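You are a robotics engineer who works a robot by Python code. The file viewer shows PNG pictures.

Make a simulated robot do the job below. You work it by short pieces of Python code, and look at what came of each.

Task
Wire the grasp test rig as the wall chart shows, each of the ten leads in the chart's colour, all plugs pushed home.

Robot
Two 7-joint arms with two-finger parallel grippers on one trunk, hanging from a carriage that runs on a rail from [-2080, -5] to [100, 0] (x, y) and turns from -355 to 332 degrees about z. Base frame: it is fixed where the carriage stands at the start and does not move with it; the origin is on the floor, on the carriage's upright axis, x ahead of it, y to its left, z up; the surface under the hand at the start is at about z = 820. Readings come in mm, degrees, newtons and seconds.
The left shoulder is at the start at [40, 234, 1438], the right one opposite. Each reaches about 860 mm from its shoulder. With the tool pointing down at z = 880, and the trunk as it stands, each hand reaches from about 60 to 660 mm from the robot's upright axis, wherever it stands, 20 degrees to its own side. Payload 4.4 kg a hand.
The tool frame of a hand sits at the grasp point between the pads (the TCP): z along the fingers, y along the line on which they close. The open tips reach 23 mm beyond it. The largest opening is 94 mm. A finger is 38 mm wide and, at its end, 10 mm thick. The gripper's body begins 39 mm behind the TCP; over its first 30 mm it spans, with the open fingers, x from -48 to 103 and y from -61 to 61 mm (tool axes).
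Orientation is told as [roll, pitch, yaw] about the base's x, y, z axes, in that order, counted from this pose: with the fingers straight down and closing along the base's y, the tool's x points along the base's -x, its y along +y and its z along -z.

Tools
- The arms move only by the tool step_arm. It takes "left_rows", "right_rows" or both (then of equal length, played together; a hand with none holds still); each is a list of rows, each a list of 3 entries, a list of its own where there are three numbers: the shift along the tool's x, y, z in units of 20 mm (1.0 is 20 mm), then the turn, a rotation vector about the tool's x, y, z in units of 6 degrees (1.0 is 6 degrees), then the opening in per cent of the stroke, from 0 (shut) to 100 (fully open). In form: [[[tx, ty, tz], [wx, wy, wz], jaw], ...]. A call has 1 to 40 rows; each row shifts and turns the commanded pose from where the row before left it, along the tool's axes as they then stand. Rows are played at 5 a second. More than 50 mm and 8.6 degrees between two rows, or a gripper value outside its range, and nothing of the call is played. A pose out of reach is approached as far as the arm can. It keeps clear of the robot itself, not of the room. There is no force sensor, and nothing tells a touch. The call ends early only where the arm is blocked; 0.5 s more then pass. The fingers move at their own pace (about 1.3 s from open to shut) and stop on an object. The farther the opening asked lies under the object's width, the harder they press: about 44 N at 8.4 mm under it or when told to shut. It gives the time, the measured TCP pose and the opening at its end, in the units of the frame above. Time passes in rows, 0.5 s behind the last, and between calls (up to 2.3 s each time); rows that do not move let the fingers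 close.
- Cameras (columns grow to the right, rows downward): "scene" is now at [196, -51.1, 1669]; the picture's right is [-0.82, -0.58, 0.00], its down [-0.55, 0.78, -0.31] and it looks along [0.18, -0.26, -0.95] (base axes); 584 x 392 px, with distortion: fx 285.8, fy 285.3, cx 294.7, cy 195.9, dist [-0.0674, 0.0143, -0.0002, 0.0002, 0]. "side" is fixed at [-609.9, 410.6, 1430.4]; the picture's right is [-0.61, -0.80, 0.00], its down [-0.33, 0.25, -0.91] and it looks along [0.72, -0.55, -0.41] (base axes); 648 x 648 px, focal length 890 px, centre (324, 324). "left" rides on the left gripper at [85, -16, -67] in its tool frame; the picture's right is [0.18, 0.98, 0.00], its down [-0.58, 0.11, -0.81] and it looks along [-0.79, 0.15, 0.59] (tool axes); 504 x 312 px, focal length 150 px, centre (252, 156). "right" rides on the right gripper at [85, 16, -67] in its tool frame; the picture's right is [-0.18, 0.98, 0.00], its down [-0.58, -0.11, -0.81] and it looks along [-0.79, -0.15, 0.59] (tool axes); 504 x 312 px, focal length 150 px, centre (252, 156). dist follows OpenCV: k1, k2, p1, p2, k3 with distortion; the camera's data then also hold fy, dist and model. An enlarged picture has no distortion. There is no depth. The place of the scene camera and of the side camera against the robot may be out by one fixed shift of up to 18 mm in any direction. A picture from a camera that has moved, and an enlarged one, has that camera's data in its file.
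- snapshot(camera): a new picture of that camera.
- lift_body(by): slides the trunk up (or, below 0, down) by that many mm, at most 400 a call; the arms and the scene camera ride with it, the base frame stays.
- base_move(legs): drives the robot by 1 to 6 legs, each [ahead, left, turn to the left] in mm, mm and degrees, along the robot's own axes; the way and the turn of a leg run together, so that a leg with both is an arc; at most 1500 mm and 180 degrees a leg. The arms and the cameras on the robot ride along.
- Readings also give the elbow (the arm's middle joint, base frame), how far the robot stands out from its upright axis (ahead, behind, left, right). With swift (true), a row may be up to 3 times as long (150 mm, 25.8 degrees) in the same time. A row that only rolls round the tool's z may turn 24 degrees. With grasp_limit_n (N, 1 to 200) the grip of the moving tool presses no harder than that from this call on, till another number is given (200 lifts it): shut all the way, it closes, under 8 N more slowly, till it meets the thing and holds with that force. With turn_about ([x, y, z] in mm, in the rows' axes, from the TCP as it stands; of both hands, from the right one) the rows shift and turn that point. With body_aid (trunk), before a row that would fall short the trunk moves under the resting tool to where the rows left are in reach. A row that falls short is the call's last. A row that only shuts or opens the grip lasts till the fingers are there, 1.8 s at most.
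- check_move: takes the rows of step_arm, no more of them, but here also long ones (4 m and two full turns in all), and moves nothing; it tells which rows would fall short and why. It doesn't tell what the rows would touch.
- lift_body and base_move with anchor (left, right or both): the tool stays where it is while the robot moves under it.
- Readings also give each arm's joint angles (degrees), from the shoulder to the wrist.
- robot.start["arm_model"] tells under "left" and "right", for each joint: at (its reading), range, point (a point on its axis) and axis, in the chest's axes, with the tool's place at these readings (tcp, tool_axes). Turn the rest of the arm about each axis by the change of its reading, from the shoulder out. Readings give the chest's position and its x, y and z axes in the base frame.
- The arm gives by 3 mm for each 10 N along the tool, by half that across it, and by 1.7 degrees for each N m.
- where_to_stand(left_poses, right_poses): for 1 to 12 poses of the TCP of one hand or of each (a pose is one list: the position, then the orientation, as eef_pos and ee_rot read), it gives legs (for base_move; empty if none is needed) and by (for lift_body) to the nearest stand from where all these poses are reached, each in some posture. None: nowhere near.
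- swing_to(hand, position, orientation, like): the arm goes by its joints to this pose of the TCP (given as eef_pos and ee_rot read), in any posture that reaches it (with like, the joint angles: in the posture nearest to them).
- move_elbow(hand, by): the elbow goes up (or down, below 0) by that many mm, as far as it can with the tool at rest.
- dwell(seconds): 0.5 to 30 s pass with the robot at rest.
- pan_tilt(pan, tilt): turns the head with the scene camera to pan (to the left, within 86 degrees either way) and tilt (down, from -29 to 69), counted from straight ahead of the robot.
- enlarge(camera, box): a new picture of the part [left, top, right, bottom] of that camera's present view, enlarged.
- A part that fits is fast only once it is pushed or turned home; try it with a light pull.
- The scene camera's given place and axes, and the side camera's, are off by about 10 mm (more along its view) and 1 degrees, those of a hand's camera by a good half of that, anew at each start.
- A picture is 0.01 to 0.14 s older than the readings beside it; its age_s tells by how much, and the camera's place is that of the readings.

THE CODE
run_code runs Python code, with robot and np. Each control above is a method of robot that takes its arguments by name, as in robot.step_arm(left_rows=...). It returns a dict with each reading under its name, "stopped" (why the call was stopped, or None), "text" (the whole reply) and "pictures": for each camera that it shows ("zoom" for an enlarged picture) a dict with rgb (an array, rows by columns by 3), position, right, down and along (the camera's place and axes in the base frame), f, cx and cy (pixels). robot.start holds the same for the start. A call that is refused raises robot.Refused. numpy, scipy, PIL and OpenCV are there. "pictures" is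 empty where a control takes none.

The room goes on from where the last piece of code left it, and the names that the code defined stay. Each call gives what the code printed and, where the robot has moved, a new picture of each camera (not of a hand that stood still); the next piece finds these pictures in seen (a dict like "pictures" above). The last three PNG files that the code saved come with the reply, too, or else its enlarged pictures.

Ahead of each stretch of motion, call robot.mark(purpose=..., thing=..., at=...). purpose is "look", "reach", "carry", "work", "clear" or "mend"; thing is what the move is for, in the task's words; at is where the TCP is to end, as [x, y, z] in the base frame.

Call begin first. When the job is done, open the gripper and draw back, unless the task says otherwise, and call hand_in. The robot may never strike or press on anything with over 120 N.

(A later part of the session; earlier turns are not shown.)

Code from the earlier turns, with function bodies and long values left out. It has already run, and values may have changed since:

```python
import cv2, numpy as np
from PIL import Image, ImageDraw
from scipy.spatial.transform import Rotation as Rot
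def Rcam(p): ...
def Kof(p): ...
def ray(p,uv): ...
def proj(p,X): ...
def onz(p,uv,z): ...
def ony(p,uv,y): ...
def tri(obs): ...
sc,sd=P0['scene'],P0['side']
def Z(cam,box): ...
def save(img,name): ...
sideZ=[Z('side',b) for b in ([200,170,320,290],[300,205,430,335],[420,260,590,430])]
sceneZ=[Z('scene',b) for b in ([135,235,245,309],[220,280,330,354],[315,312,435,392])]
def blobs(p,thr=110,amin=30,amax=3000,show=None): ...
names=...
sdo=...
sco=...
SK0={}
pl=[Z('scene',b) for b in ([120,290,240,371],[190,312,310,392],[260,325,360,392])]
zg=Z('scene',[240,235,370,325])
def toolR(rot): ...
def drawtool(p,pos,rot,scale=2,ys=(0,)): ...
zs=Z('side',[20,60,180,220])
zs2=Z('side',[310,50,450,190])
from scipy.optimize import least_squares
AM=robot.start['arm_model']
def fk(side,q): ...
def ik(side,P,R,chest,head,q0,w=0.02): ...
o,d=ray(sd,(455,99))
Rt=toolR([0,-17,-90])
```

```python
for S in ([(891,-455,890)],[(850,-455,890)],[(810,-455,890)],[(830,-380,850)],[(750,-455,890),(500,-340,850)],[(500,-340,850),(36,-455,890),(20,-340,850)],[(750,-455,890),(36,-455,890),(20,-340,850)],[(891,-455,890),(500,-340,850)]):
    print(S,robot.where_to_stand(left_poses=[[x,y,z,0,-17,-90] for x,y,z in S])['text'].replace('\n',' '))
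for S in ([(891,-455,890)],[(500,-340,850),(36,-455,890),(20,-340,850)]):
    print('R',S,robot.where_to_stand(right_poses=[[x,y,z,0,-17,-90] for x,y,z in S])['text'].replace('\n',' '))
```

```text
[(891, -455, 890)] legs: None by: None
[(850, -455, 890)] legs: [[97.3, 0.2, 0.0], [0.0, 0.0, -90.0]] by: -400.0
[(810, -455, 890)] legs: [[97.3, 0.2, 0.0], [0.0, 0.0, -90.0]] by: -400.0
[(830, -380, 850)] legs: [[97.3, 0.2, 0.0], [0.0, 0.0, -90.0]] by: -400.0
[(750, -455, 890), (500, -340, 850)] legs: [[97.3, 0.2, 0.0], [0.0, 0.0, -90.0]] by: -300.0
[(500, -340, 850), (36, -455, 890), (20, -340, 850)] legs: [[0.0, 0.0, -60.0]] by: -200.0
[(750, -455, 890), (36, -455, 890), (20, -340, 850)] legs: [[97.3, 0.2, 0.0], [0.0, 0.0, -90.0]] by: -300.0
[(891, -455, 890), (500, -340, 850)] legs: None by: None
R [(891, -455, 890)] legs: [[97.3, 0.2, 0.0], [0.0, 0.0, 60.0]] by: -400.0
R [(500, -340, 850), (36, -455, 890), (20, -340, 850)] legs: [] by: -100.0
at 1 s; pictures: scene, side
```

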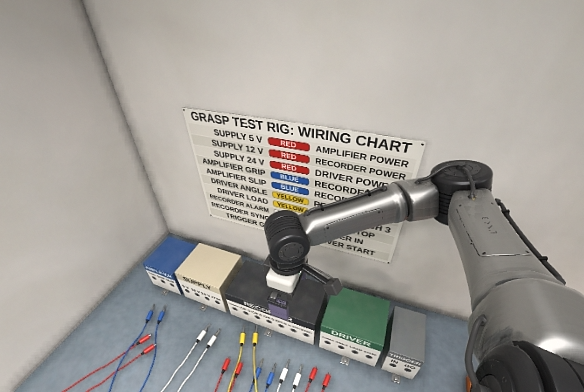

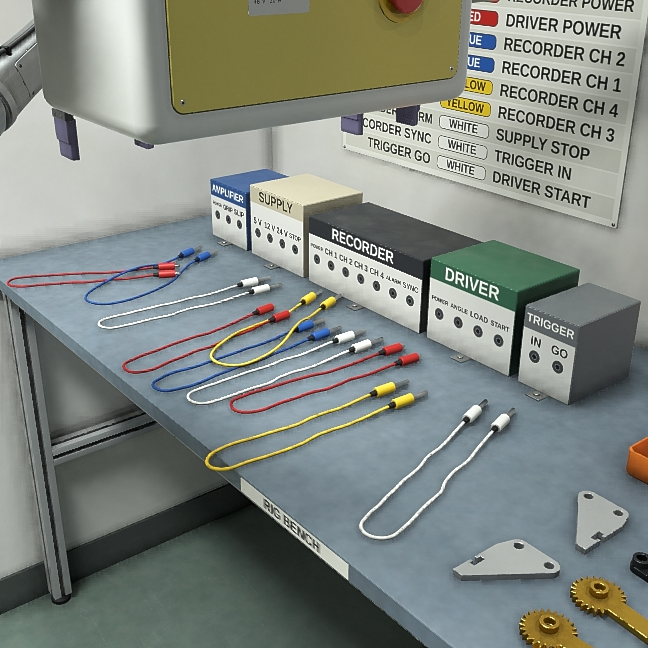

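```python
def rd(r,side='left'):
    return dict(pos=np.array(r[side+'_eef_pos']),rot=np.array(r[side+'_ee_rot']),gap=r[side+'_finger_gap'],q=np.array(r[side+'_joint angles']),elbow=np.array(r[side+'_elbow']))
def mosaic(cam,box,k=3):
    "stitch k-times enlarged tiles into one undistorted picture"
    H,W={'left':(312,504),'right':(312,504),'scene':(392,584),'side':(648,648)}[cam]
    tw,th=W/k,H/k
    nx=max(1,int(np.ceil((box[2]-box[0])/(tw*0.88)-0.13)));ny=max(1,int(np.ceil((box[3]-box[1])/(th*0.88)-0.13)))
    xs=np.linspace(box[0],max(box[0],box[2]-tw),nx);ys=np.linspace(box[1],max(box[1],box[3]-th),ny)
    T=[robot.enlarge(camera=cam,box=[int(min(x,W-tw)),int(min(y,H-th)),int(min(x,W-tw))+int(tw),int(min(y,H-th))+int(th)])['pictures']['zoom'] for y in ys for x in xs]
    f=np.median([t['f'] for t in T])
    ext=np.array([[(-t['cx'])/t['f'],(-t['cy'])/t['f'],(t['rgb'].shape[1]-t['cx'])/t['f'],(t['rgb'].shape[0]-t['cy'])/t['f']] for t in T])*f
    cx,cy=-ext[:,0].min(),-ext[:,1].min();w,h=int(ext[:,2].max()+cx),int(ext[:,3].max()+cy)
    out=np.zeros((h,w,3),np.uint8)
    for t in T:
        s=f/t['f'];M=np.array([[s,0,cx-s*t['cx']+0.5*(s-1)],[0,s,cy-s*t['cy']+0.5*(s-1)]])
        im=cv2.warpAffine(t['rgb'],M,(w,h),flags=cv2.INTER_LINEAR,borderMode=cv2.BORDER_REPLICATE);m=cv2.warpAffine(np.ones(t['rgb'].shape[:2],np.uint8),M,(w,h),flags=cv2.INTER_NEAREST)>0
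        out[m]=im[m]
    p={k_:T[0][k_] for k_ in ('position','right','down','along')};p.update(f=f,cx=cx,cy=cy,rgb=out,cam=cam)
    return p
M_side0=mosaic('side',[0,160,648,560],k=4)
M_sc1=mosaic('scene',[50,225,440,392],k=6)
M_l0=mosaic('left',[0,0,380,250],k=4)
M_l0['tcp']=rd(robot.start)
save(M_l0['rgb'],'a.png'); save(M_sc1['rgb'],'b.png'); print(M_l0['rgb'].shape,M_sc1['rgb'].shape,M_side0['rgb'].shape)
```

```text
(1000, 1520, 3) (1010, 2328, 3) (1600, 2592, 3)
at 1 s; pictures: a.png
```

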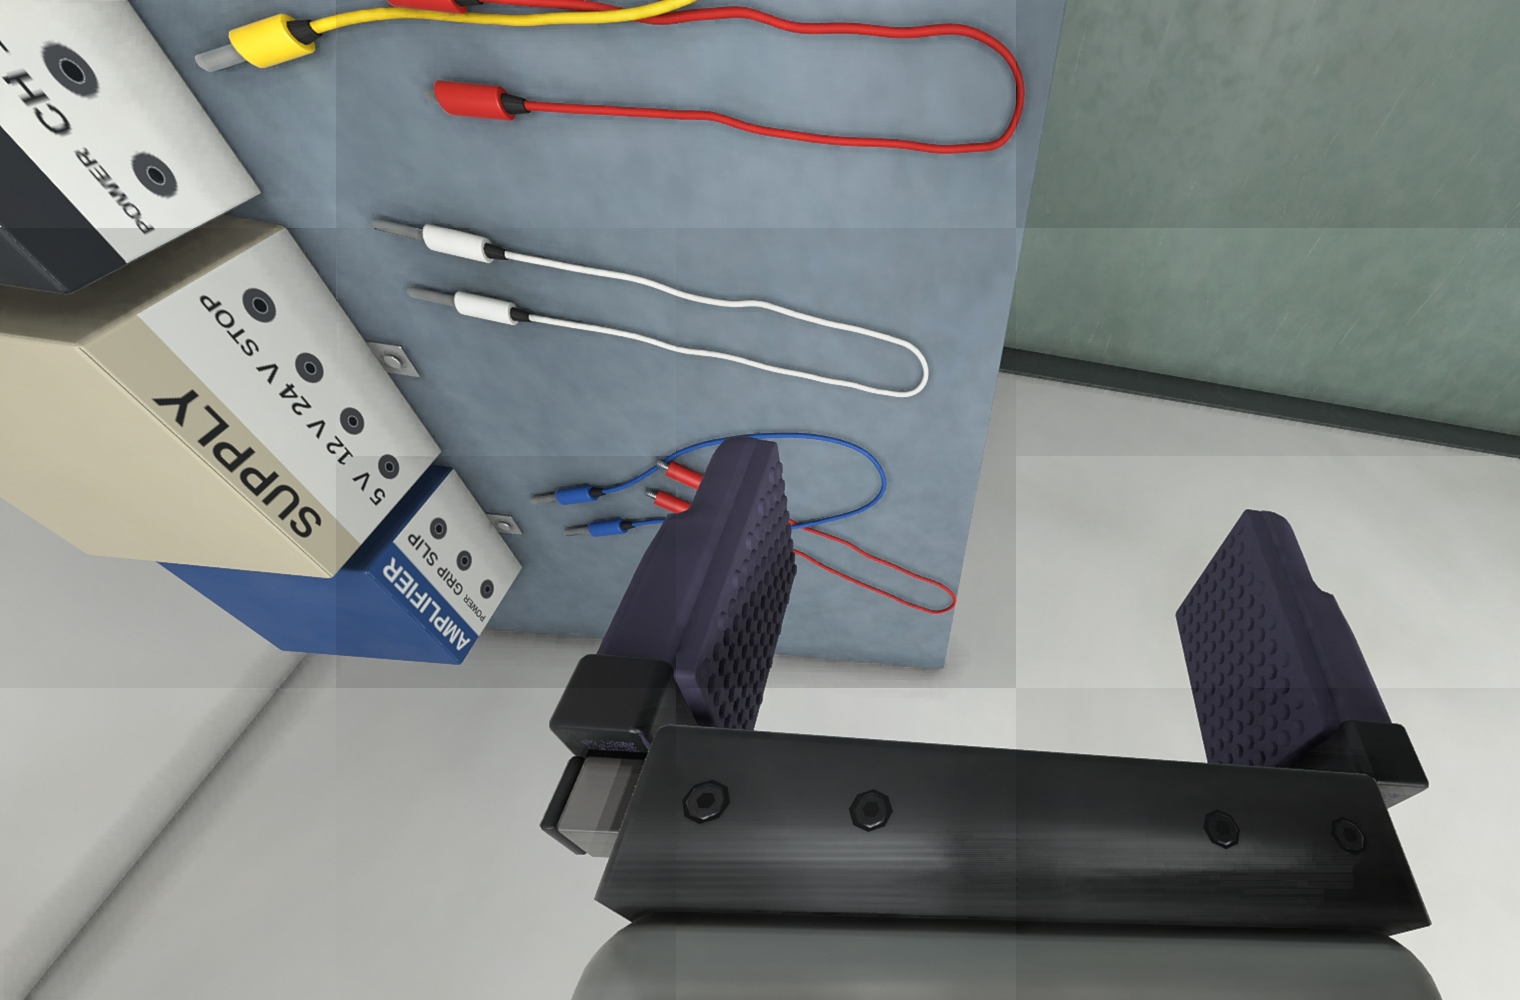

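```python
OFF=np.array([0,40,80,145,185,225,265,330,370,410,450,490,530,570,635,675,715,755,820,860.])
def rays(p,uv):
    uv=np.asarray(uv,float); d=np.c_[(uv[:,0]-p['cx'])/p['f'],(uv[:,1]-p['cy'])/p.get('fy',p['f']),np.ones(len(uv))]@Rcam(p).T
    return d/np.linalg.norm(d,axis=1)[:,None]
def pj(p,X):
    c=(np.atleast_2d(X)-p['position'])@Rcam(p); return np.c_[c[:,0]/c[:,2]*p['f']+p['cx'],c[:,1]/c[:,2]*p.get('fy',p['f'])+p['cy']]
from scipy.ndimage import map_coordinates
def circfit(P):
    A=np.c_[2*P,np.ones(len(P))];s=np.linalg.lstsq(A,(P**2).sum(1),rcond=None)[0];c=s[:2];r=np.sqrt(s[2]+c@c);return c,r,np.linalg.norm(P-c,axis=1)-r
def findsock(p,X,search=14,R0=9.0,dbg=False):
    "rectify the panel around X, find the ring's outer edge; return its centre as a pixel"
    if 'gray' not in p: p['gray']=cv2.cvtColor(p['rgb'],cv2.COLOR_RGB2GRAY).astype(np.float32)
    g=p['gray'];H,W=g.shape;st=0.25;a=np.arange(-search-14,search+14.01,st);U,V=np.meshgrid(a,a)
    Pw=np.c_[X[0]+U.ravel(),np.full(U.size,X[1]),X[2]+V.ravel()]
    if ((Pw-p['position'])@p['along']).min()<10: return None
    uv=pj(p,Pw)-0.5;im=map_coordinates(g,[uv[:,1],uv[:,0]],order=1,cval=0).reshape(U.shape).astype(np.float32)
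    b=np.arange(-12,12.01,st);rr=np.hypot(*np.meshgrid(b,b));t=(rr>R0).astype(np.float32)
    res=cv2.matchTemplate(im,t,cv2.TM_CCOEFF_NORMED);_,mx,_,loc=cv2.minMaxLoc(res)
    if mx<0.72: return None
    c=np.array([a[loc[0]]+12,a[loc[1]]+12]);an=np.linspace(0,2*np.pi,72,endpoint=False);rs=np.arange(R0-2.5,R0+2.51,0.1);pts=[]
    for t_ in an:
        d=np.array([np.cos(t_),np.sin(t_)]);q=c+rs[:,None]*d;v=map_coordinates(im,[(q[:,1]-a[0])/st,(q[:,0]-a[0])/st],order=1)
        lo,hi=v[:8].mean(),v[-8:].mean()
        if hi-lo<30: continue
        pts.append(c+d*(rs[-1]+0.05-0.1*np.clip((v-lo)/(hi-lo),-.1,1.1).sum()))
    if len(pts)<50: return None
    pts=np.array(pts);c,r,e=circfit(pts);k=np.abs(e)<max(0.15,2*e.std());c,r,e=circfit(pts[k])
    if e.std()>0.35: return None
    Xc=np.array([X[0]+c[0],X[1],X[2]+c[1]])
    return pj(p,Xc)[0],Xc,r,e.std()
for nm,M in (('side',M_side0),('scene',M_sc1),('left',M_l0)):
    M['obs']={}
    for i,n in enumerate(names):
        o=findsock(M,SK0[n],search=18)
        if o: M['obs'][i]=o[0]; print(nm,n,o[0],o[1],round(o[2],2),round(o[3],2))
```

```text
side A_PWR [871.2 219.2] [ 901.4 -471.3  882.1] 9.08 0.09
side A_GRIP [913.7 238.3] [ 862.3 -472.3  881.8] 9.09 0.07
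side A_SLIP [957.5 258. ] [ 822.9 -473.2  881.6] 9.09 0.09
side S_5 [1032.   291.2] [ 758.8 -474.6  881.4] 9.12 0.08
side S_12 [1079.9  312.6] [ 719.2 -475.4  881.2] 9.13 0.07
side S_24 [1129.4  334.8] [ 679.6 -476.2  881.1] 9.14 0.08
side S_STOP [1180.4  357.7] [ 640.2 -477.   880.9] 9.11 0.06
side R_PWR [1267.9  396.9] [ 575.3 -478.1  880.8] 9.05 0.1
side R_1 [1324.2  422.1] [ 535.6 -478.8  880.7] 9.04 0.1
side R_2 [1382.5  448.3] [ 495.8 -479.6  880.6] 9.05 0.1
side R_3 [1443.1  475.4] [ 456.2 -480.3  880.5] 9.01 0.08
side R_4 [1506.1  503.7] [ 416.4 -481.   880.4] 9.04 0.1
side R_ALARM [1571.5  533. ] [ 376.6 -481.7  880.3] 9.06 0.12
side R_SYNC [1639.6  563.5] [ 336.8 -482.4  880.2] 8.98 0.07
side D_PWR [1756.6  616. ] [ 271.7 -483.3  880.2] 9.13 0.05
side D_ANGLE [1832.5  650. ] [ 232.  -484.   880.1] 9.14 0.05
side D_LOAD [1911.8  685.5] [ 192.  -484.6  880.1] 9.13 0.05
side D_START [1994.3  722.5] [ 152.3 -485.3  880. ] 9.14 0.05
side T_IN [2137.4  786.8] [  87.3 -486.3  879.9] 9.07 0.06
side T_GO [2230.7  828.7] [  47.4 -487.   879.8] 9.08 0.06
scene A_PWR [668.1 310. ] [ 879.  -471.3  894.5] 8.96 0.21
scene A_GRIP [719.5 329.1] [ 840.  -472.3  894.5] 9.0 0.19
scene A_SLIP [772.1 348.6] [ 800.8 -473.2  894.9] 8.96 0.22
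scene S_5 [860.4 381.1] [ 737.1 -474.6  895.5] 9.04 0.15
scene S_12 [916.3 401.8] [ 697.8 -475.4  896.1] 8.99 0.18
scene S_24 [973.9 423.1] [ 658.4 -476.2  896.5] 9.01 0.16
scene S_STOP [1032.6  444.8] [ 619.1 -477.   897. ] 9.0 0.18
scene R_PWR [1131.8  481.5] [ 554.7 -478.1  898.4] 8.88 0.22
scene R_1 [1194.8  504.7] [ 515.3 -478.8  899.1] 8.88 0.21
scene R_2 [1259.5  528.6] [ 475.9 -479.6  899.8] 8.84 0.2
scene R_3 [1325.7  553.1] [ 436.6 -480.3  900.5] 8.78 0.16
scene R_4 [1393.9  578.6] [ 397.2 -481.   900.8] 9.04 0.11
scene R_ALARM [1463.9  604.7] [ 357.8 -481.7  901.2] 8.88 0.23
scene R_SYNC [1536.   631.4] [ 318.4 -482.4  901.9] 8.78 0.18
scene D_PWR [1657.6  676.4] [ 254.3 -483.3  903.8] 8.89 0.17
scene D_ANGLE [1735.   705.1] [ 215.  -484.   904.3] 8.86 0.14
scene D_LOAD [1814.8  734.6] [ 175.7 -484.6  905.2] 8.87 0.18
scene D_START [1896.6  764.9] [ 136.6 -485.3  906.1] 8.88 0.14
scene T_IN [2036.   816.6] [  72.6 -486.3  907.3] 8.79 0.16
scene T_GO [2125.   849.5] [  33.4 -487.   908.2] 8.78 0.17
left A_PWR [487.1 589.1] [ 878.9 -471.3  894.9] 8.25 0.06
left A_GRIP [464.3 560.7] [ 842.7 -472.3  894.1] 8.27 0.05
left A_SLIP [438.6 528.6] [ 806.1 -473.2  893.4] 8.29 0.07
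left S_5 [388.9 466.8] [ 746.3 -474.6  892.2] 8.35 0.06
left S_12 [352.3 421.2] [ 709.3 -475.4  891.6] 8.4 0.05
left S_24 [309.7 368. ] [ 672.1 -476.2  890.9] 8.45 0.05
left S_STOP [259.6 305.6] [ 635.  -477.   890.2] 8.48 0.04
left R_PWR [155.2 175.3] [ 573.8 -478.1  889.3] 8.45 0.1
left R_1 [71.3 70.7] [ 536.2 -478.8  888.7] 8.47 0.08
at 1 s; pictures: none, as the robot has not moved
```

```python
def corr(p,d):
    "camera p with an offset d (3 mm, 3 deg) in its own axes"
    R=Rcam(p);u,_,vt=np.linalg.svd(R);R=u@vt
    R2=R@Rot.from_rotvec(np.radians(d[3:6])).as_matrix();q=dict(p)
    q.update(position=np.array(p['position'],float)+R@d[:3],right=R2[:,0],down=R2[:,1],along=R2[:,2]);return q
def sockpos(w):
    e=np.array([-np.cos(np.radians(w[3])),-np.sin(np.radians(w[3])),0])
    return w[:3]+OFF[:,None]*e*w[4]
def f0(x):
    S=sockpos(x[:5]);res=[]
    for M,d,sg in ((M_side0,x[5:11],.5),(M_sc1,x[11:17],.5),(M_l0,x[17:23],.3)):
        ii=list(M['obs']);res+=list(((pj(corr(M,d),S[ii])-np.array([M['obs'][i] for i in ii]))/sg).ravel())
    res+=list(x[5:8]/13)+list(x[8:11]/.8)+list(x[11:14]/13)+list(x[14:17]/.8)+list(x[17:20]/4)+list(x[20:23]/.5)+[(x[4]-1)/0.01]
    return np.array(res)
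s=least_squares(f0,np.r_[900,-500,880,0,1,np.zeros(18)]);np.set_printoptions(precision=2)
print(s.x[:5],s.x[5:11],s.x[11:17],s.x[17:],np.sqrt(np.mean(s.fun**2)));print(np.sqrt(np.diag(np.linalg.inv(s.jac.T@s.jac)))[:5])
X0=s.x.copy();SK=sockpos(X0[:5]);print(SK[[0,-1]])
csd,csc=corr(M_side0,X0[5:11]),corr(M_sc1,X0[11:17])
for head,zc in [(-90,1220),(-97,1220),(-105,1220),(-97,1170)]:
    q=np.array([30,70,-30,60,70,-60,-30.])
    for P in [SK[0]+[0,25,20],SK[-1]+[0,25,20],(350,-360,850)]:
        q,e,el=ik('left',P,Rt,np.array([100,0,zc]),head,q); print(head,zc,np.round(P),q.round(),round(e,1),el.round())
```

```text
[ 918.46 -498.19  869.48    0.45    1.01] [ 1.18  0.86  6.   -0.06  0.38  0.19] [-10.29   3.48  19.26   0.38   0.06   0.98] [ 1.45  0.51 -2.16  0.05  0.22 -0.24] 0.3231259164289597
[6.43 6.8  5.81 0.34 0.01]
[[ 918.46 -498.19  869.48]
 [  50.71 -504.93  869.48]]
-90 1220 [ 918. -473.  889.] [ 58.  57. -33.  11.  72. -66. -55.] 15.2 [ 639. -239. 1126.]
-90 1220 [  51. -480.  889.] [  48.    7.  -68.   96.   32. -101.   71.] 0.0 [ 352. -326.  977.]
-90 1220 [ 350 -360  850] [ 32.  59. -66. 131.  35. -81.  69.] 0.1 [ 640. -166. 1041.]
-97 1220 [ 918. -473.  889.] [ 47.  65. -26.  12.  77. -67. -57.] 7.8 [ 641. -253. 1125.]
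-97 1220 [  51. -480.  889.] [  49.   15.  -69.  102.   35. -101.   78.] 0.0 [ 364. -359.  985.]
-97 1220 [ 350 -360  850] [ 32.  68. -72. 135.  33. -76.  78.] 0.1 [ 649. -206. 1083.]
-105 1220 [ 918. -473.  889.] [ 25.  73. -14.  13.  90. -67. -59.] 3.8 [ 639. -266. 1125.]
-105 1220 [  51. -480.  889.] [  48.   25.  -68.  109.   37. -101.   84.] 0.0 [ 371. -394.  994.]
-105 1220 [ 350 -360  850] [ 31.  78. -77. 139.  28. -70.  89.] 0.2 [ 647. -253. 1128.]
-97 1170 [ 918. -473.  889.] [ 50.  68. -26.  17.  75. -73. -53.] 0.1 [ 651. -243. 1094.]
-97 1170 [  51. -480.  889.] [  60.   17.  -75.  106.   46. -101.   85.] 0.0 [ 372. -397.  993.]
-97 1170 [ 350 -360  850] [ 47.  71. -80. 141.  40. -78.  81.] 0.2 [ 657. -221. 1072.]
at 1 s; pictures: none, as the robot has not moved
```

```python
def ortho(p,x0,x1,y0,y1,z,s=2.0,grid=50):
    "top view as the robot sees it: +x to the left, -y up"
    xs=np.arange(x1,x0,-1/s);ys=np.arange(y0,y1,1/s);U,V=np.meshgrid(xs,ys);X=np.c_[U.ravel(),V.ravel(),np.full(U.size,z)]
    if p.get('dist') is not None: uv=proj(p,X)
    else: uv=pj(p,X)
    uv=uv-0.5;bad=((X-p['position'])@p['along'])<1;uv[bad]=-10
    im=cv2.remap(p['rgb'],uv[:,0].reshape(U.shape).astype(np.float32),uv[:,1].reshape(U.shape).astype(np.float32),cv2.INTER_LINEAR)
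    if grid:
        for x in np.arange(np.ceil(x0/grid)*grid,x1,grid):
            u=int((x1-x)*s);cv2.line(im,(u,0),(u,8),(255,0,255),1);cv2.putText(im,str(int(x)),(u-14,22),0,0.45,(255,0,255),1)
            for y in np.arange(np.ceil(y0/grid)*grid,y1,grid): cv2.circle(im,(u,int((y-y0)*s)),1,(255,0,255),-1)
        for y in np.arange(np.ceil(y0/grid)*grid,y1,grid): cv2.putText(im,str(int(y)),(2,int((y-y0)*s)+4),0,0.45,(255,0,255),1)
    return im
save(ortho(csd,-50,1150,-540,-20,826,1.5),'a.png');save(ortho(csc,-50,1150,-540,-20,826,1.5),'b.png')
```

```text
at 1 s; pictures: a.png, b.png
```

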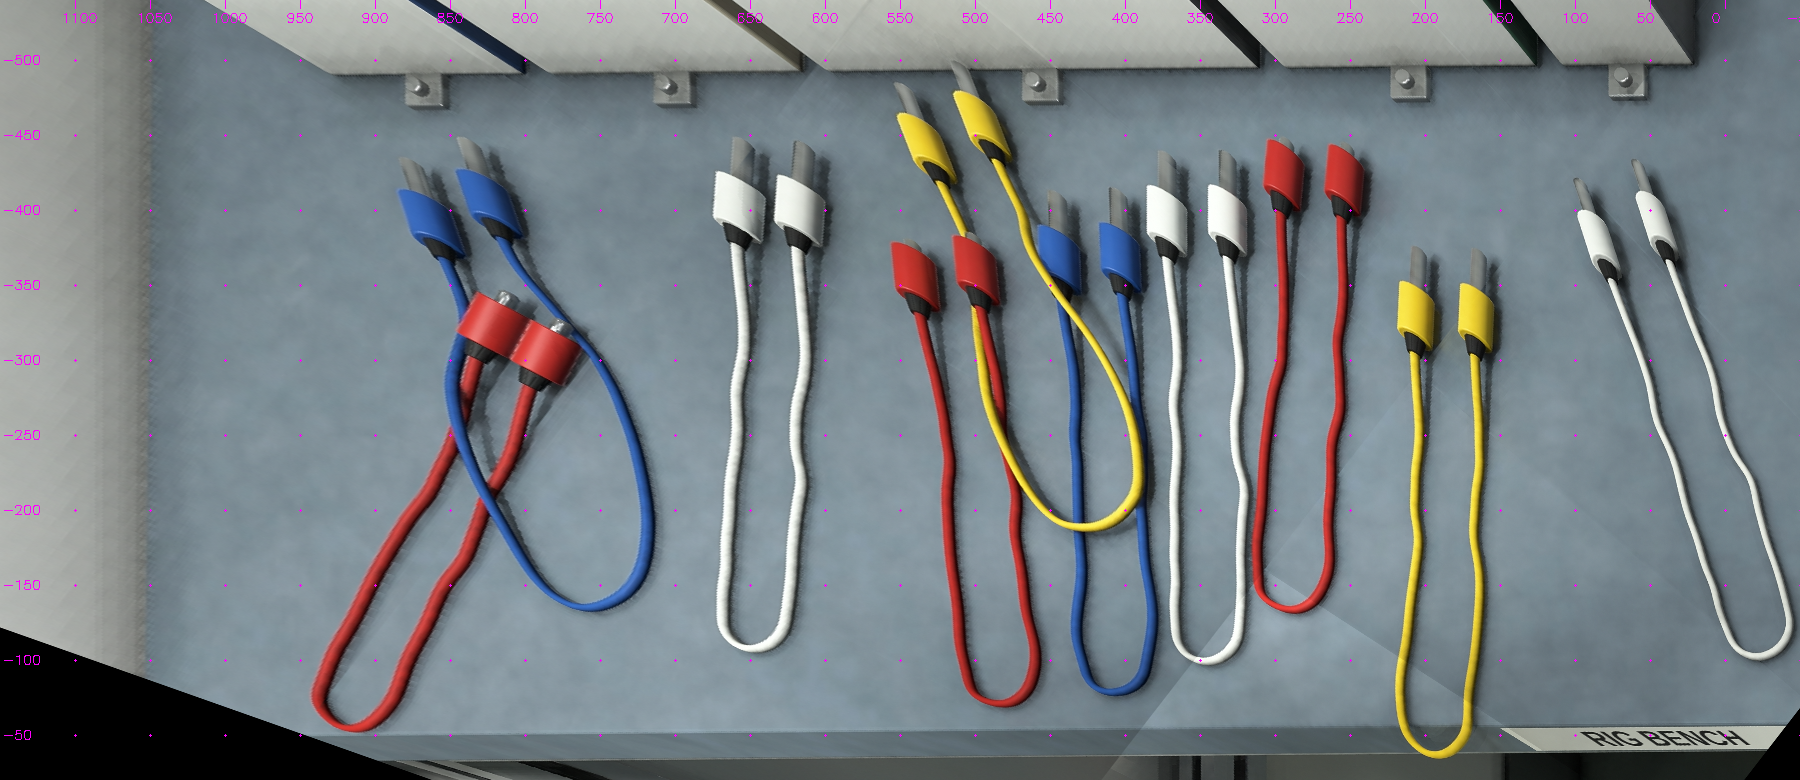

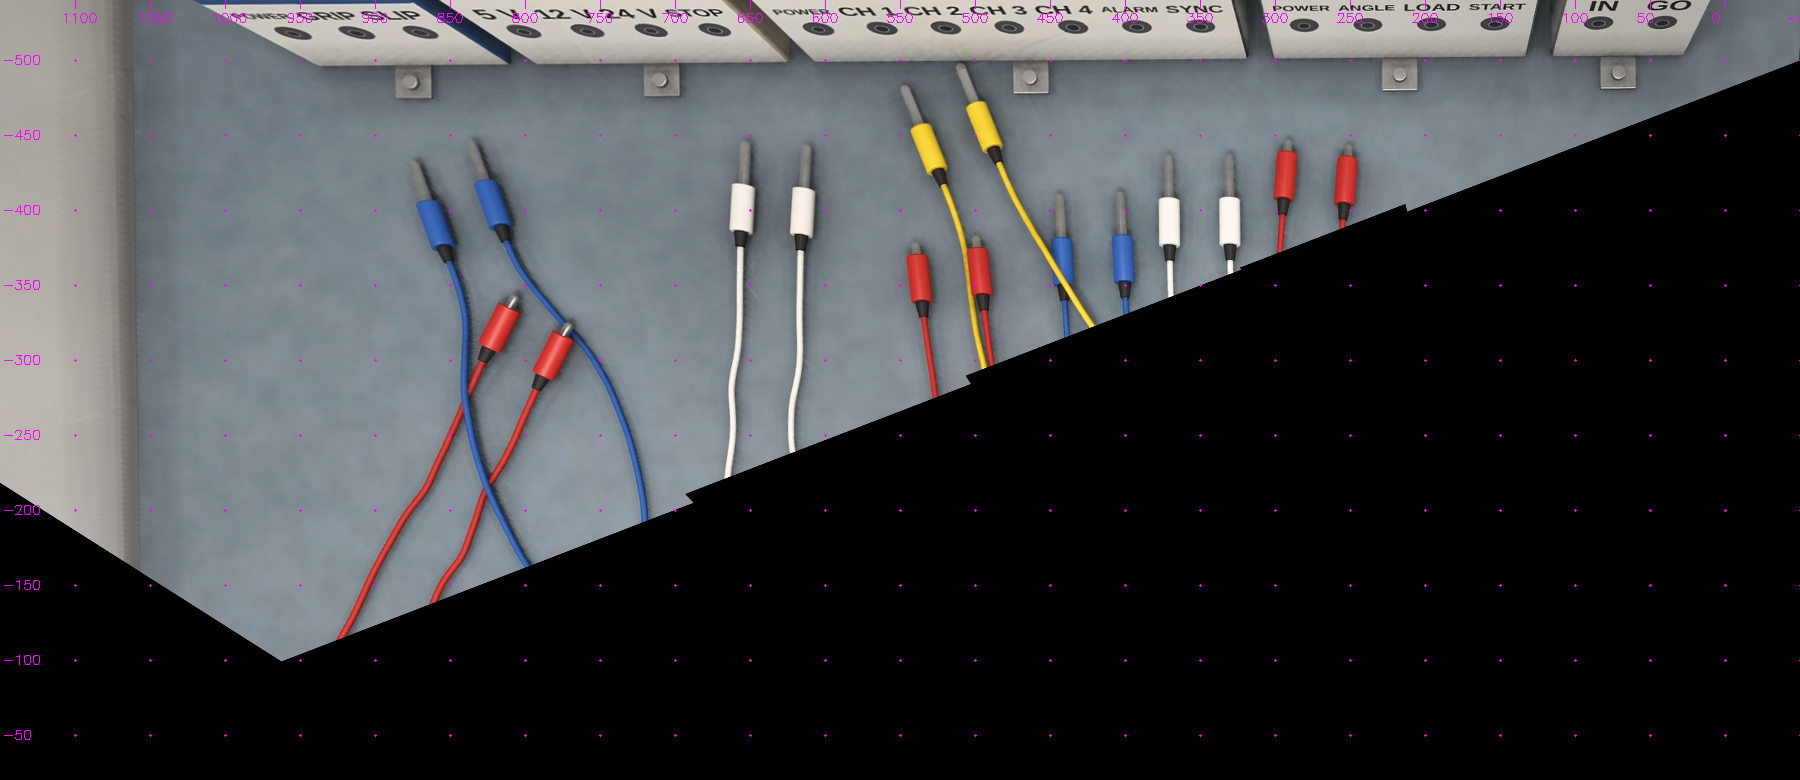

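```python
zg6=Z('scene',[240,250,337,315]); c=corr(zg6,X0[11:17])
im=drawtool(c,[357,-446.1,1168],[0,0,0],scale=3); im.save('a.png')
print(zg6['rgb'].shape,zg6['f'])
save(cv2.resize(np.array(Image.open('006_zoom.png').convert('RGB')) if False else np.array(Image.open('005_zoom.png').convert('RGB'))[60:320,90:340],None,fx=4,fy=4,interpolation=cv2.INTER_CUBIC),'b.png')
```

```text
(391, 584, 3) 1677.1
Traceback (most recent call last):
  File "code16", line 4, in <module>
    save(cv2.resize(np.array(Image.open('006_zoom.png').convert('RGB')) if False else np.array(Image.open('005_zoom.png').convert('RGB'))[60:320,90:340],None,fx=4,fy=4,interpolation=cv2.INTER_CUBIC),'b.png')
                                                                                               ~~~~~~~~~~^^^^^^^^^^^^^^^^
FileNotFoundError: [Errno 2] No such file or directory: '005_zoom.png'
at 1 s; pictures: a.png
```

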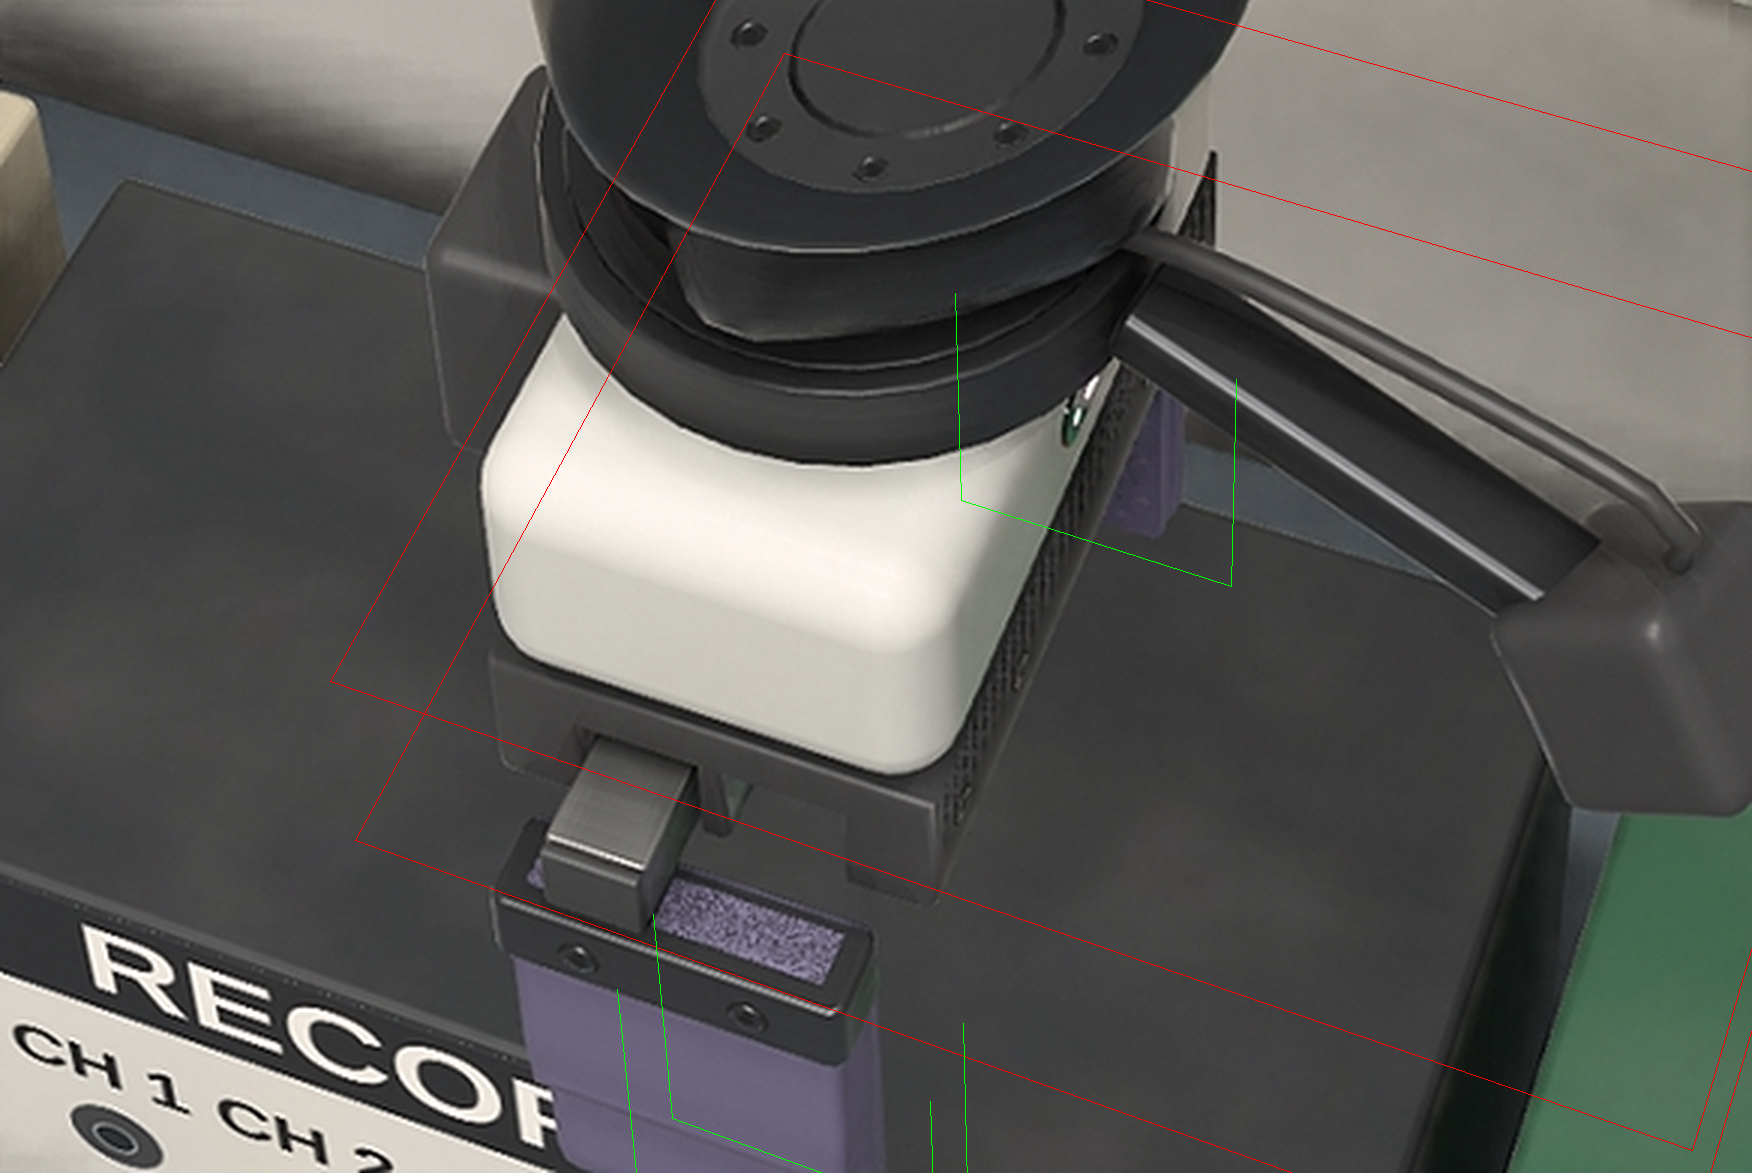

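```python
cg=corr(zg,X0[11:17]);R0=toolR([0,0,0]);T0=np.array([357,-446.1,1168])
pts=np.array([[-18,56,22],[18,56,22],[18,-47,23]]);px=np.array([[293,688],[436,730],[578,385]])/2
def ff(t): return np.r_[(pj(cg,T0+t+pts@R0.T)-px).ravel(),t/30]
t=least_squares(ff,np.zeros(3));print(t.x,t.fun);t=t.x
c=corr(zg6,X0[11:17])
def ontool(uv,ax,val):
    o,d=ray(c,np.array(uv)/3);o=R0.T@(o-T0-t);d=R0.T@d;return o+d*(val-o[ax])/d[ax]
for n,uv in [('blk top near',(428,255)),('blk bottom near',(450,445)),('blk top far',(540,68))]:
    print(n,ontool(uv,0,-48),ontool(uv,0,-46),ontool(uv,0,-50))
print('rail',ontool((503,765),2,-39),ontool((935,905),2,-39))
print('cam',[ontool((1572,808),1,y) for y in (28,32,36)])
```

```text
[ 4.67  9.83 19.75] [ 0.08 -3.   -1.52  1.84  1.64  1.26  0.16  0.33  0.66]
blk top near [-48.    13.52 -74.73] [-46.    16.73 -79.34] [-50.    10.31 -70.13]
blk bottom near [-48.    13.89 -41.43] [-46.    17.1  -46.38] [-50.    10.68 -36.48]
blk top far [-48.   -15.37 -74.47] [-46.   -11.86 -79.07] [-50.   -18.88 -69.86]
rail [-25.11  47.99 -39.  ] [ 24.97  46.95 -39.  ]
cam [array([ 87.79,  28.  , -63.77]), array([ 88.56,  32.  , -69.93]), array([ 89.34,  36.  , -76.1 ])]
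at 1 s; pictures: none, as the robot has not moved
```

```python
def gripR(mode,th,yaw=0.,roll=0.):
    "tool axes; plug axis points along -y turned by yaw about z; th: lean away from the box; roll about the plug axis (+: top toward -x)"
    t=np.radians(th);z=np.array([0,-np.sin(t),-np.cos(t)]);x=np.array([0,np.cos(t),-np.sin(t)])*(1 if mode=='A' else -1)
    R=np.stack([x,np.cross(z,x),z],1)
    return Rot.from_euler('z',yaw,degrees=True).as_matrix()@Rot.from_euler('y',-roll,degrees=True).as_matrix()@R
def eul(R): return Rot.from_matrix(R@np.diag([-1.,1,-1])).as_euler('xyz',degrees=True)
print(eul(gripR('A',10)),eul(gripR('B',12)),gripR('B',12,0,20)[:,2])
L=[((538,-345,847),0,0),((585,-475,890),0,0),((732,-475,890),0,0),((820,-315,847),-30,0),((911,-475,889),0,22),((856,-382,847),22,0),((873,-475,890),0,15),((838,-475,890),0,0),((442,-356,847),0,0),((384,-475,890),0,0),((292,-414,847),0,0),((205,-323,847),0,0),((157,-475,890),0,0),((45,-390,847),20,0),((51,-475,890),0,0)]
for head,zc in [(-95,1220),(-90,1220),(-95,1270)]:
    print(head,zc);q=np.array([25,70,-45,115,-125,70,35.])
    for P,yw,ro in L:
        q,e,el=ik('left',P,gripR('B',12,yw,ro),np.array([100,0,zc]),head,q); print('  ',P,q.round(),round(e,1),el.round())
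```

```text
[  0. -10. -90.] [ 0. 12. 90.] [ 0.33 -0.21 -0.92]
-95 1220
   (538, -345, 847) [  14.   91.  -58.  123. -128.   46.   54.] 0.0 [ 702. -113. 1208.]
   (585, -475, 890) [  29.   81.  -50.  102. -109.   61.   28.] 0.0 [ 689. -150. 1155.]
   (732, -475, 890) [ 27.  83. -48.  79. -92.  56.  -1.] 0.0 [ 694. -140. 1171.]
   (820, -315, 847) [ 26.  97. -78.  75. -47.  38. -70.] 0.0 [ 704.  -93. 1234.]
   (911, -475, 889) [ 55.  76. -80.  45. -95.  47. -22.] 0.0 [ 676. -193. 1155.]
   (856, -382, 847) [ 46.  88. -87.  64. -69.  41.  -5.] 0.0 [ 699. -124. 1192.]
   (873, -475, 890) [ 59.  79. -85.  53. -90.  49. -19.] 0.0 [ 683. -179. 1170.]
   (838, -475, 890) [ 57.  79. -82.  52. -73.  57. -28.] 0.0 [ 683. -180. 1168.]
   (442, -356, 847) [  42.   80.  -81.  130. -135.   61.   67.] 0.0 [ 686. -160. 1151.]
   (384, -475, 890) [  55.   64.  -77.  117. -123.   74.   60.] 0.0 [ 639. -247. 1115.]
   (292, -414, 847) [  48.   54.  -80.  124. -135.   80.   77.] 0.0 [ 596. -272. 1060.]
   (205, -323, 847) [  43.   41.  -85.  133. -145.   95.   93.] 0.1 [ 532. -289. 1001.]
   (157, -475, 890) [  55.   31.  -76.  110. -131.   93.   79.] 0.0 [ 472. -355. 1034.]
   (45, -390, 847) [  52.   13.  -85.  106. -138.  100.  113.] 0.0 [ 360. -359.  994.]
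   (51, -475, 890) [  61.   16.  -83.   99. -130.   92.   85.] 0.0 [ 374. -390. 1045.]
-90 1220
   (538, -345, 847) [  15.   83.  -50.  121. -125.   55.   46.] 0.0 [ 704.  -76. 1161.]
   (585, -475, 890) [  32.   71.  -46.   99. -113.   70.   24.] 0.0 [ 681. -135. 1110.]
   (732, -475, 890) [  32.   73.  -42.   76. -101.   66.   -3.] 0.0 [ 687. -126. 1124.]
   (820, -315, 847) [ 18.  91. -60.  73. -61.  44. -62.] 0.0 [ 709.  -61. 1206.]
   (911, -475, 889) [  55.   67.  -68.   40. -106.   52.  -25.] 0.0 [ 668. -188. 1130.]
   (856, -382, 847) [ 41.  82. -72.  62. -80.  48.  -2.] 0.0 [ 701. -102. 1163.]
   (873, -475, 890) [ 57.  71. -74.  49. -98.  55. -21.] 0.0 [ 678. -171. 1145.]
   (838, -475, 890) [ 55.  70. -69.  47. -84.  63. -27.] 0.0 [ 677. -172. 1142.]
   (442, -356, 847) [  35.   73.  -69.  127. -133.   68.   60.] 0.0 [ 683. -129. 1111.]
   (384, -475, 890) [  49.   56.  -67.  113. -125.   81.   54.] 0.0 [ 628. -225. 1075.]
   (292, -414, 847) [  43.   47.  -72.  120. -137.   86.   69.] 0.0 [ 586. -237. 1022.]
   (205, -323, 847) [  38.   35.  -77.  130. -147.   99.   84.] 0.0 [ 527. -243.  969.]
   (157, -475, 890) [  51.   24.  -70.  106. -135.   97.   71.] 0.0 [ 458. -322. 1004.]
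   (45, -390, 847) [  52.    9.  -85.  103. -139.  100.  109.] 0.0 [ 359. -335.  989.]
   (51, -475, 890) [  61.   10.  -82.   95. -131.   92.   81.] 0.0 [ 370. -368. 1040.]
-95 1270
   (538, -345, 847) [   9.   85.  -55.  117. -133.   45.   54.] 0.0 [ 697. -119. 1216.]
   (585, -475, 890) [  24.   76.  -49.   98. -113.   58.   27.] 0.0 [ 681. -156. 1176.]
   (732, -475, 890) [ 22.  78. -45.  74. -94.  53.  -3.] 0.0 [ 686. -149. 1187.]
   (820, -315, 847) [  6.  90. -62.  68. -43.  35. -75.] 0.0 [ 702. -110. 1246.]
   (911, -475, 889) [ 47.  69. -73.  35. -93.  43. -28.] 0.0 [ 658. -213. 1168.]
   (856, -382, 847) [ 33.  82. -78.  57. -65.  38.  -9.] 0.0 [ 691. -142. 1206.]
   (873, -475, 890) [ 49.  74. -79.  46. -88.  45. -23.] 0.0 [ 670. -196. 1187.]
   (838, -475, 890) [ 47.  73. -74.  44. -72.  54. -32.] 0.0 [ 670. -196. 1184.]
   (442, -356, 847) [  25.   75.  -69.  124. -140.   60.   65.] 0.0 [ 677. -155. 1160.]
   (384, -475, 890) [  40.   60.  -65.  112. -129.   74.   57.] 0.0 [ 627. -233. 1117.]
   (292, -414, 847) [  35.   50.  -70.  118. -142.   80.   70.] 0.0 [ 583. -242. 1060.]
   (205, -323, 847) [  43.   40.  -91.  127. -150.   88.   94.] 0.0 [ 530. -285. 1045.]
   (157, -475, 890) [  54.   31.  -82.  106. -134.   86.   79.] 0.0 [ 470. -351. 1077.]
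   (45, -390, 847) [  45.   13.  -83.  101. -145.   97.  108.] 0.0 [ 359. -330. 1010.]
   (51, -475, 890) [  55.   15.  -81.   95. -136.   89.   82.] 0.0 [ 370. -369. 1059.]
at 1 s; pictures: none, as the robot has not moved
```

```python
robot.mark(purpose='reach',thing='yellow lead',at=[-24,-473,1161])
r=robot.base_move(legs=[[97.3,0.2,0],[0,0,-95]]); print(r['text'])
r=robot.pan_tilt(pan=50,tilt=62); print(r['head pan, tilt']); cur=r
```

```text
time_s: 6.4
left_eef_pos: [-29.0, -472.8, 1161.6]
left_ee_rot: [0.0, 0.1, -95.2]
left_finger_gap: 94.1
left_joint angles: [49.6, -3.3, -55.8, 86.1, 42.0, -114.5, 65.4]
left_elbow: [252.1, -351.5, 1211.5]
right_eef_pos: [-379.2, -313.6, 1168.4]
right_ee_rot: [0.0, 0.0, -95.1]
right_finger_gap: 94.1
right_joint angles: [7.8, 83.5, -22.7, 122.3, 76.4, -81.0, 35.0]
right_elbow: [-510.3, -22.1, 1389.3]
trunk travel left (down, up): [-575.0, 195.0]
robot x, y, heading: [93.6, 0.9, -95.4]
stands out: [533.0, 94.0, 299.0, 679.0]
chest position: [97.7, 0.4, 1438.3]
chest axes: [[-0.0907, -0.9959, -0.0002], [0.9959, -0.0907, -0.0002], [0.0002, -0.0002, 1.0]]
head pan, tilt: [-68.1, 38.0]
[49.9, 61.9]
at 9 s; pictures: scene, right, left, side
```

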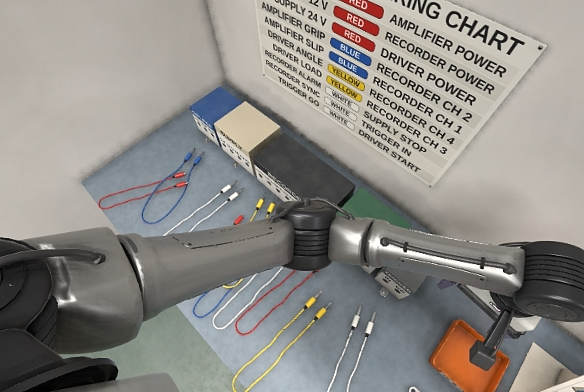

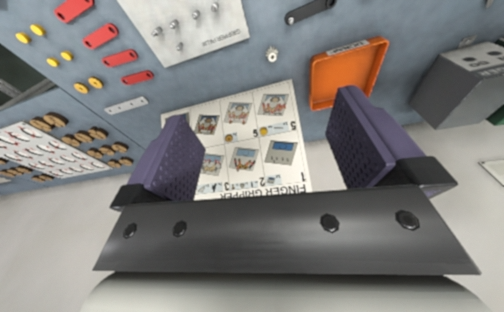

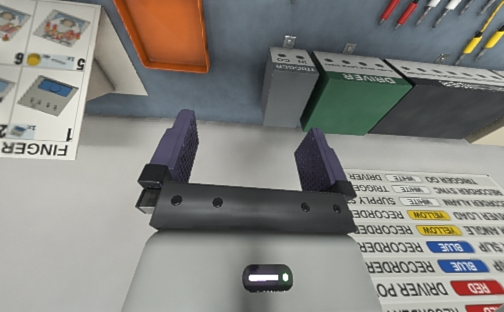

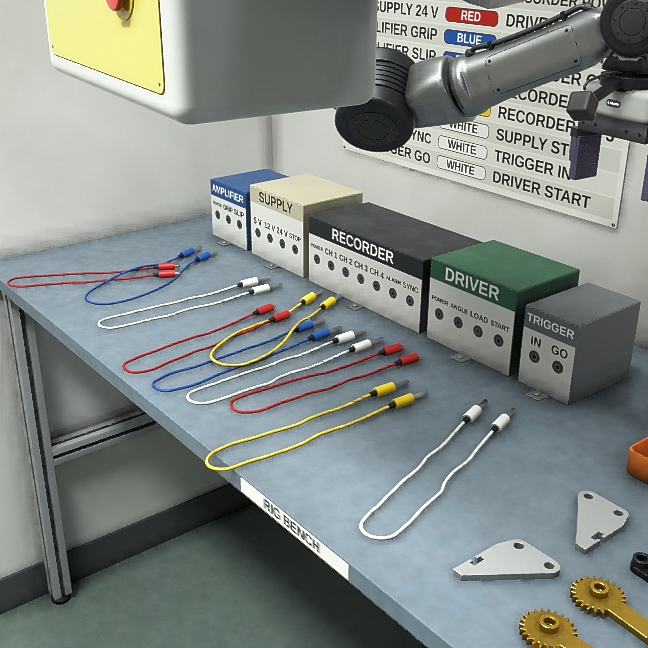

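```python
zc_=Z('scene',[250,0,550,201])
M_l1=mosaic('left',[130,0,504,200],k=5); M_l1['tcp']=rd(cur)
M_sc2=mosaic('scene',[170,80,584,392],k=5); M_sc2['tcp']=rd(cur)
zs1=Z('side',[540,60,648,210]); zs1['tcp']=rd(cur)
for nm,M,d in (('scene',M_sc2,X0[11:17]),('left',M_l1,X0[17:23])):
    M['obs']={}
    for i,n in enumerate(names):
        o=findsock(corr(M,d),SK[i],search=18)
        if o: M['obs'][i]=o[0]; print(nm,n,o[0],o[1]-SK[i],round(o[2],2),round(o[3],2))
save(zc_['rgb'],'a.png');save(M_l1['rgb'],'b.png');save(zs1['rgb'],'c.png')
```

```text
scene A_PWR [172.37 249.22] [ 15.23   0.   -11.43] 9.21 0.12
scene A_GRIP [205.26 276.95] [ 14.19   0.   -11.45] 9.3 0.12
scene A_SLIP [238.99 305.45] [ 13.23   0.   -11.59] 9.26 0.16
scene S_5 [295.79 353.59] [ 11.7    0.   -12.06] 9.31 0.14
scene S_12 [331.87 383.97] [ 10.76   0.   -12.02] 9.35 0.12
scene S_24 [369.02 415.31] [  9.77   0.   -12.07] 9.29 0.1
scene S_STOP [407.06 447.43] [  8.97   0.   -12.17] 9.38 0.11
scene R_PWR [471.51 501.71] [  7.3    0.   -12.12] 9.29 0.17
scene R_1 [512.59 536.37] [  6.38   0.   -12.18] 9.29 0.15
scene R_2 [554.87 572.09] [  5.49   0.   -12.32] 9.29 0.16
scene R_3 [598.3  608.98] [  4.71   0.   -12.76] 9.24 0.12
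scene T_IN [1071.78 1008.7 ] [ -3.21   0.   -13.61] 9.29 0.12
scene T_GO [1132.1  1059.55] [ -3.96   0.   -13.61] 9.27 0.13
left R_1 [1841.23  390.51] [5.05 0.   4.23] 8.81 0.22
left R_2 [1769.37  383.14] [7.07 0.   4.69] 8.75 0.19
left R_3 [1695.54  375.48] [8.84 0.   5.05] 8.74 0.17
left R_4 [1620.65  367.77] [10.66  0.    5.49] 8.7 0.15
left R_ALARM [1544.07  359.85] [12.36  0.    5.88] 8.73 0.17
left R_SYNC [1466.33  351.78] [14.21  0.    6.24] 8.75 0.17
left D_ANGLE [1254.85  329.93] [18.71  0.    7.3 ] 8.74 0.07
left D_LOAD [1086.72  312.53] [-18.73   0.     9.01] 8.71 0.07
left D_START [1000.57  303.62] [-16.73   0.     9.39] 8.7 0.06
left T_IN [855.98 288.56] [-13.91   0.     9.92] 8.59 0.1
left T_GO [764.96 279.18] [-12.09   0.    10.35] 8.6 0.1
at 9 s; pictures: a.png, b.png, c.png
```

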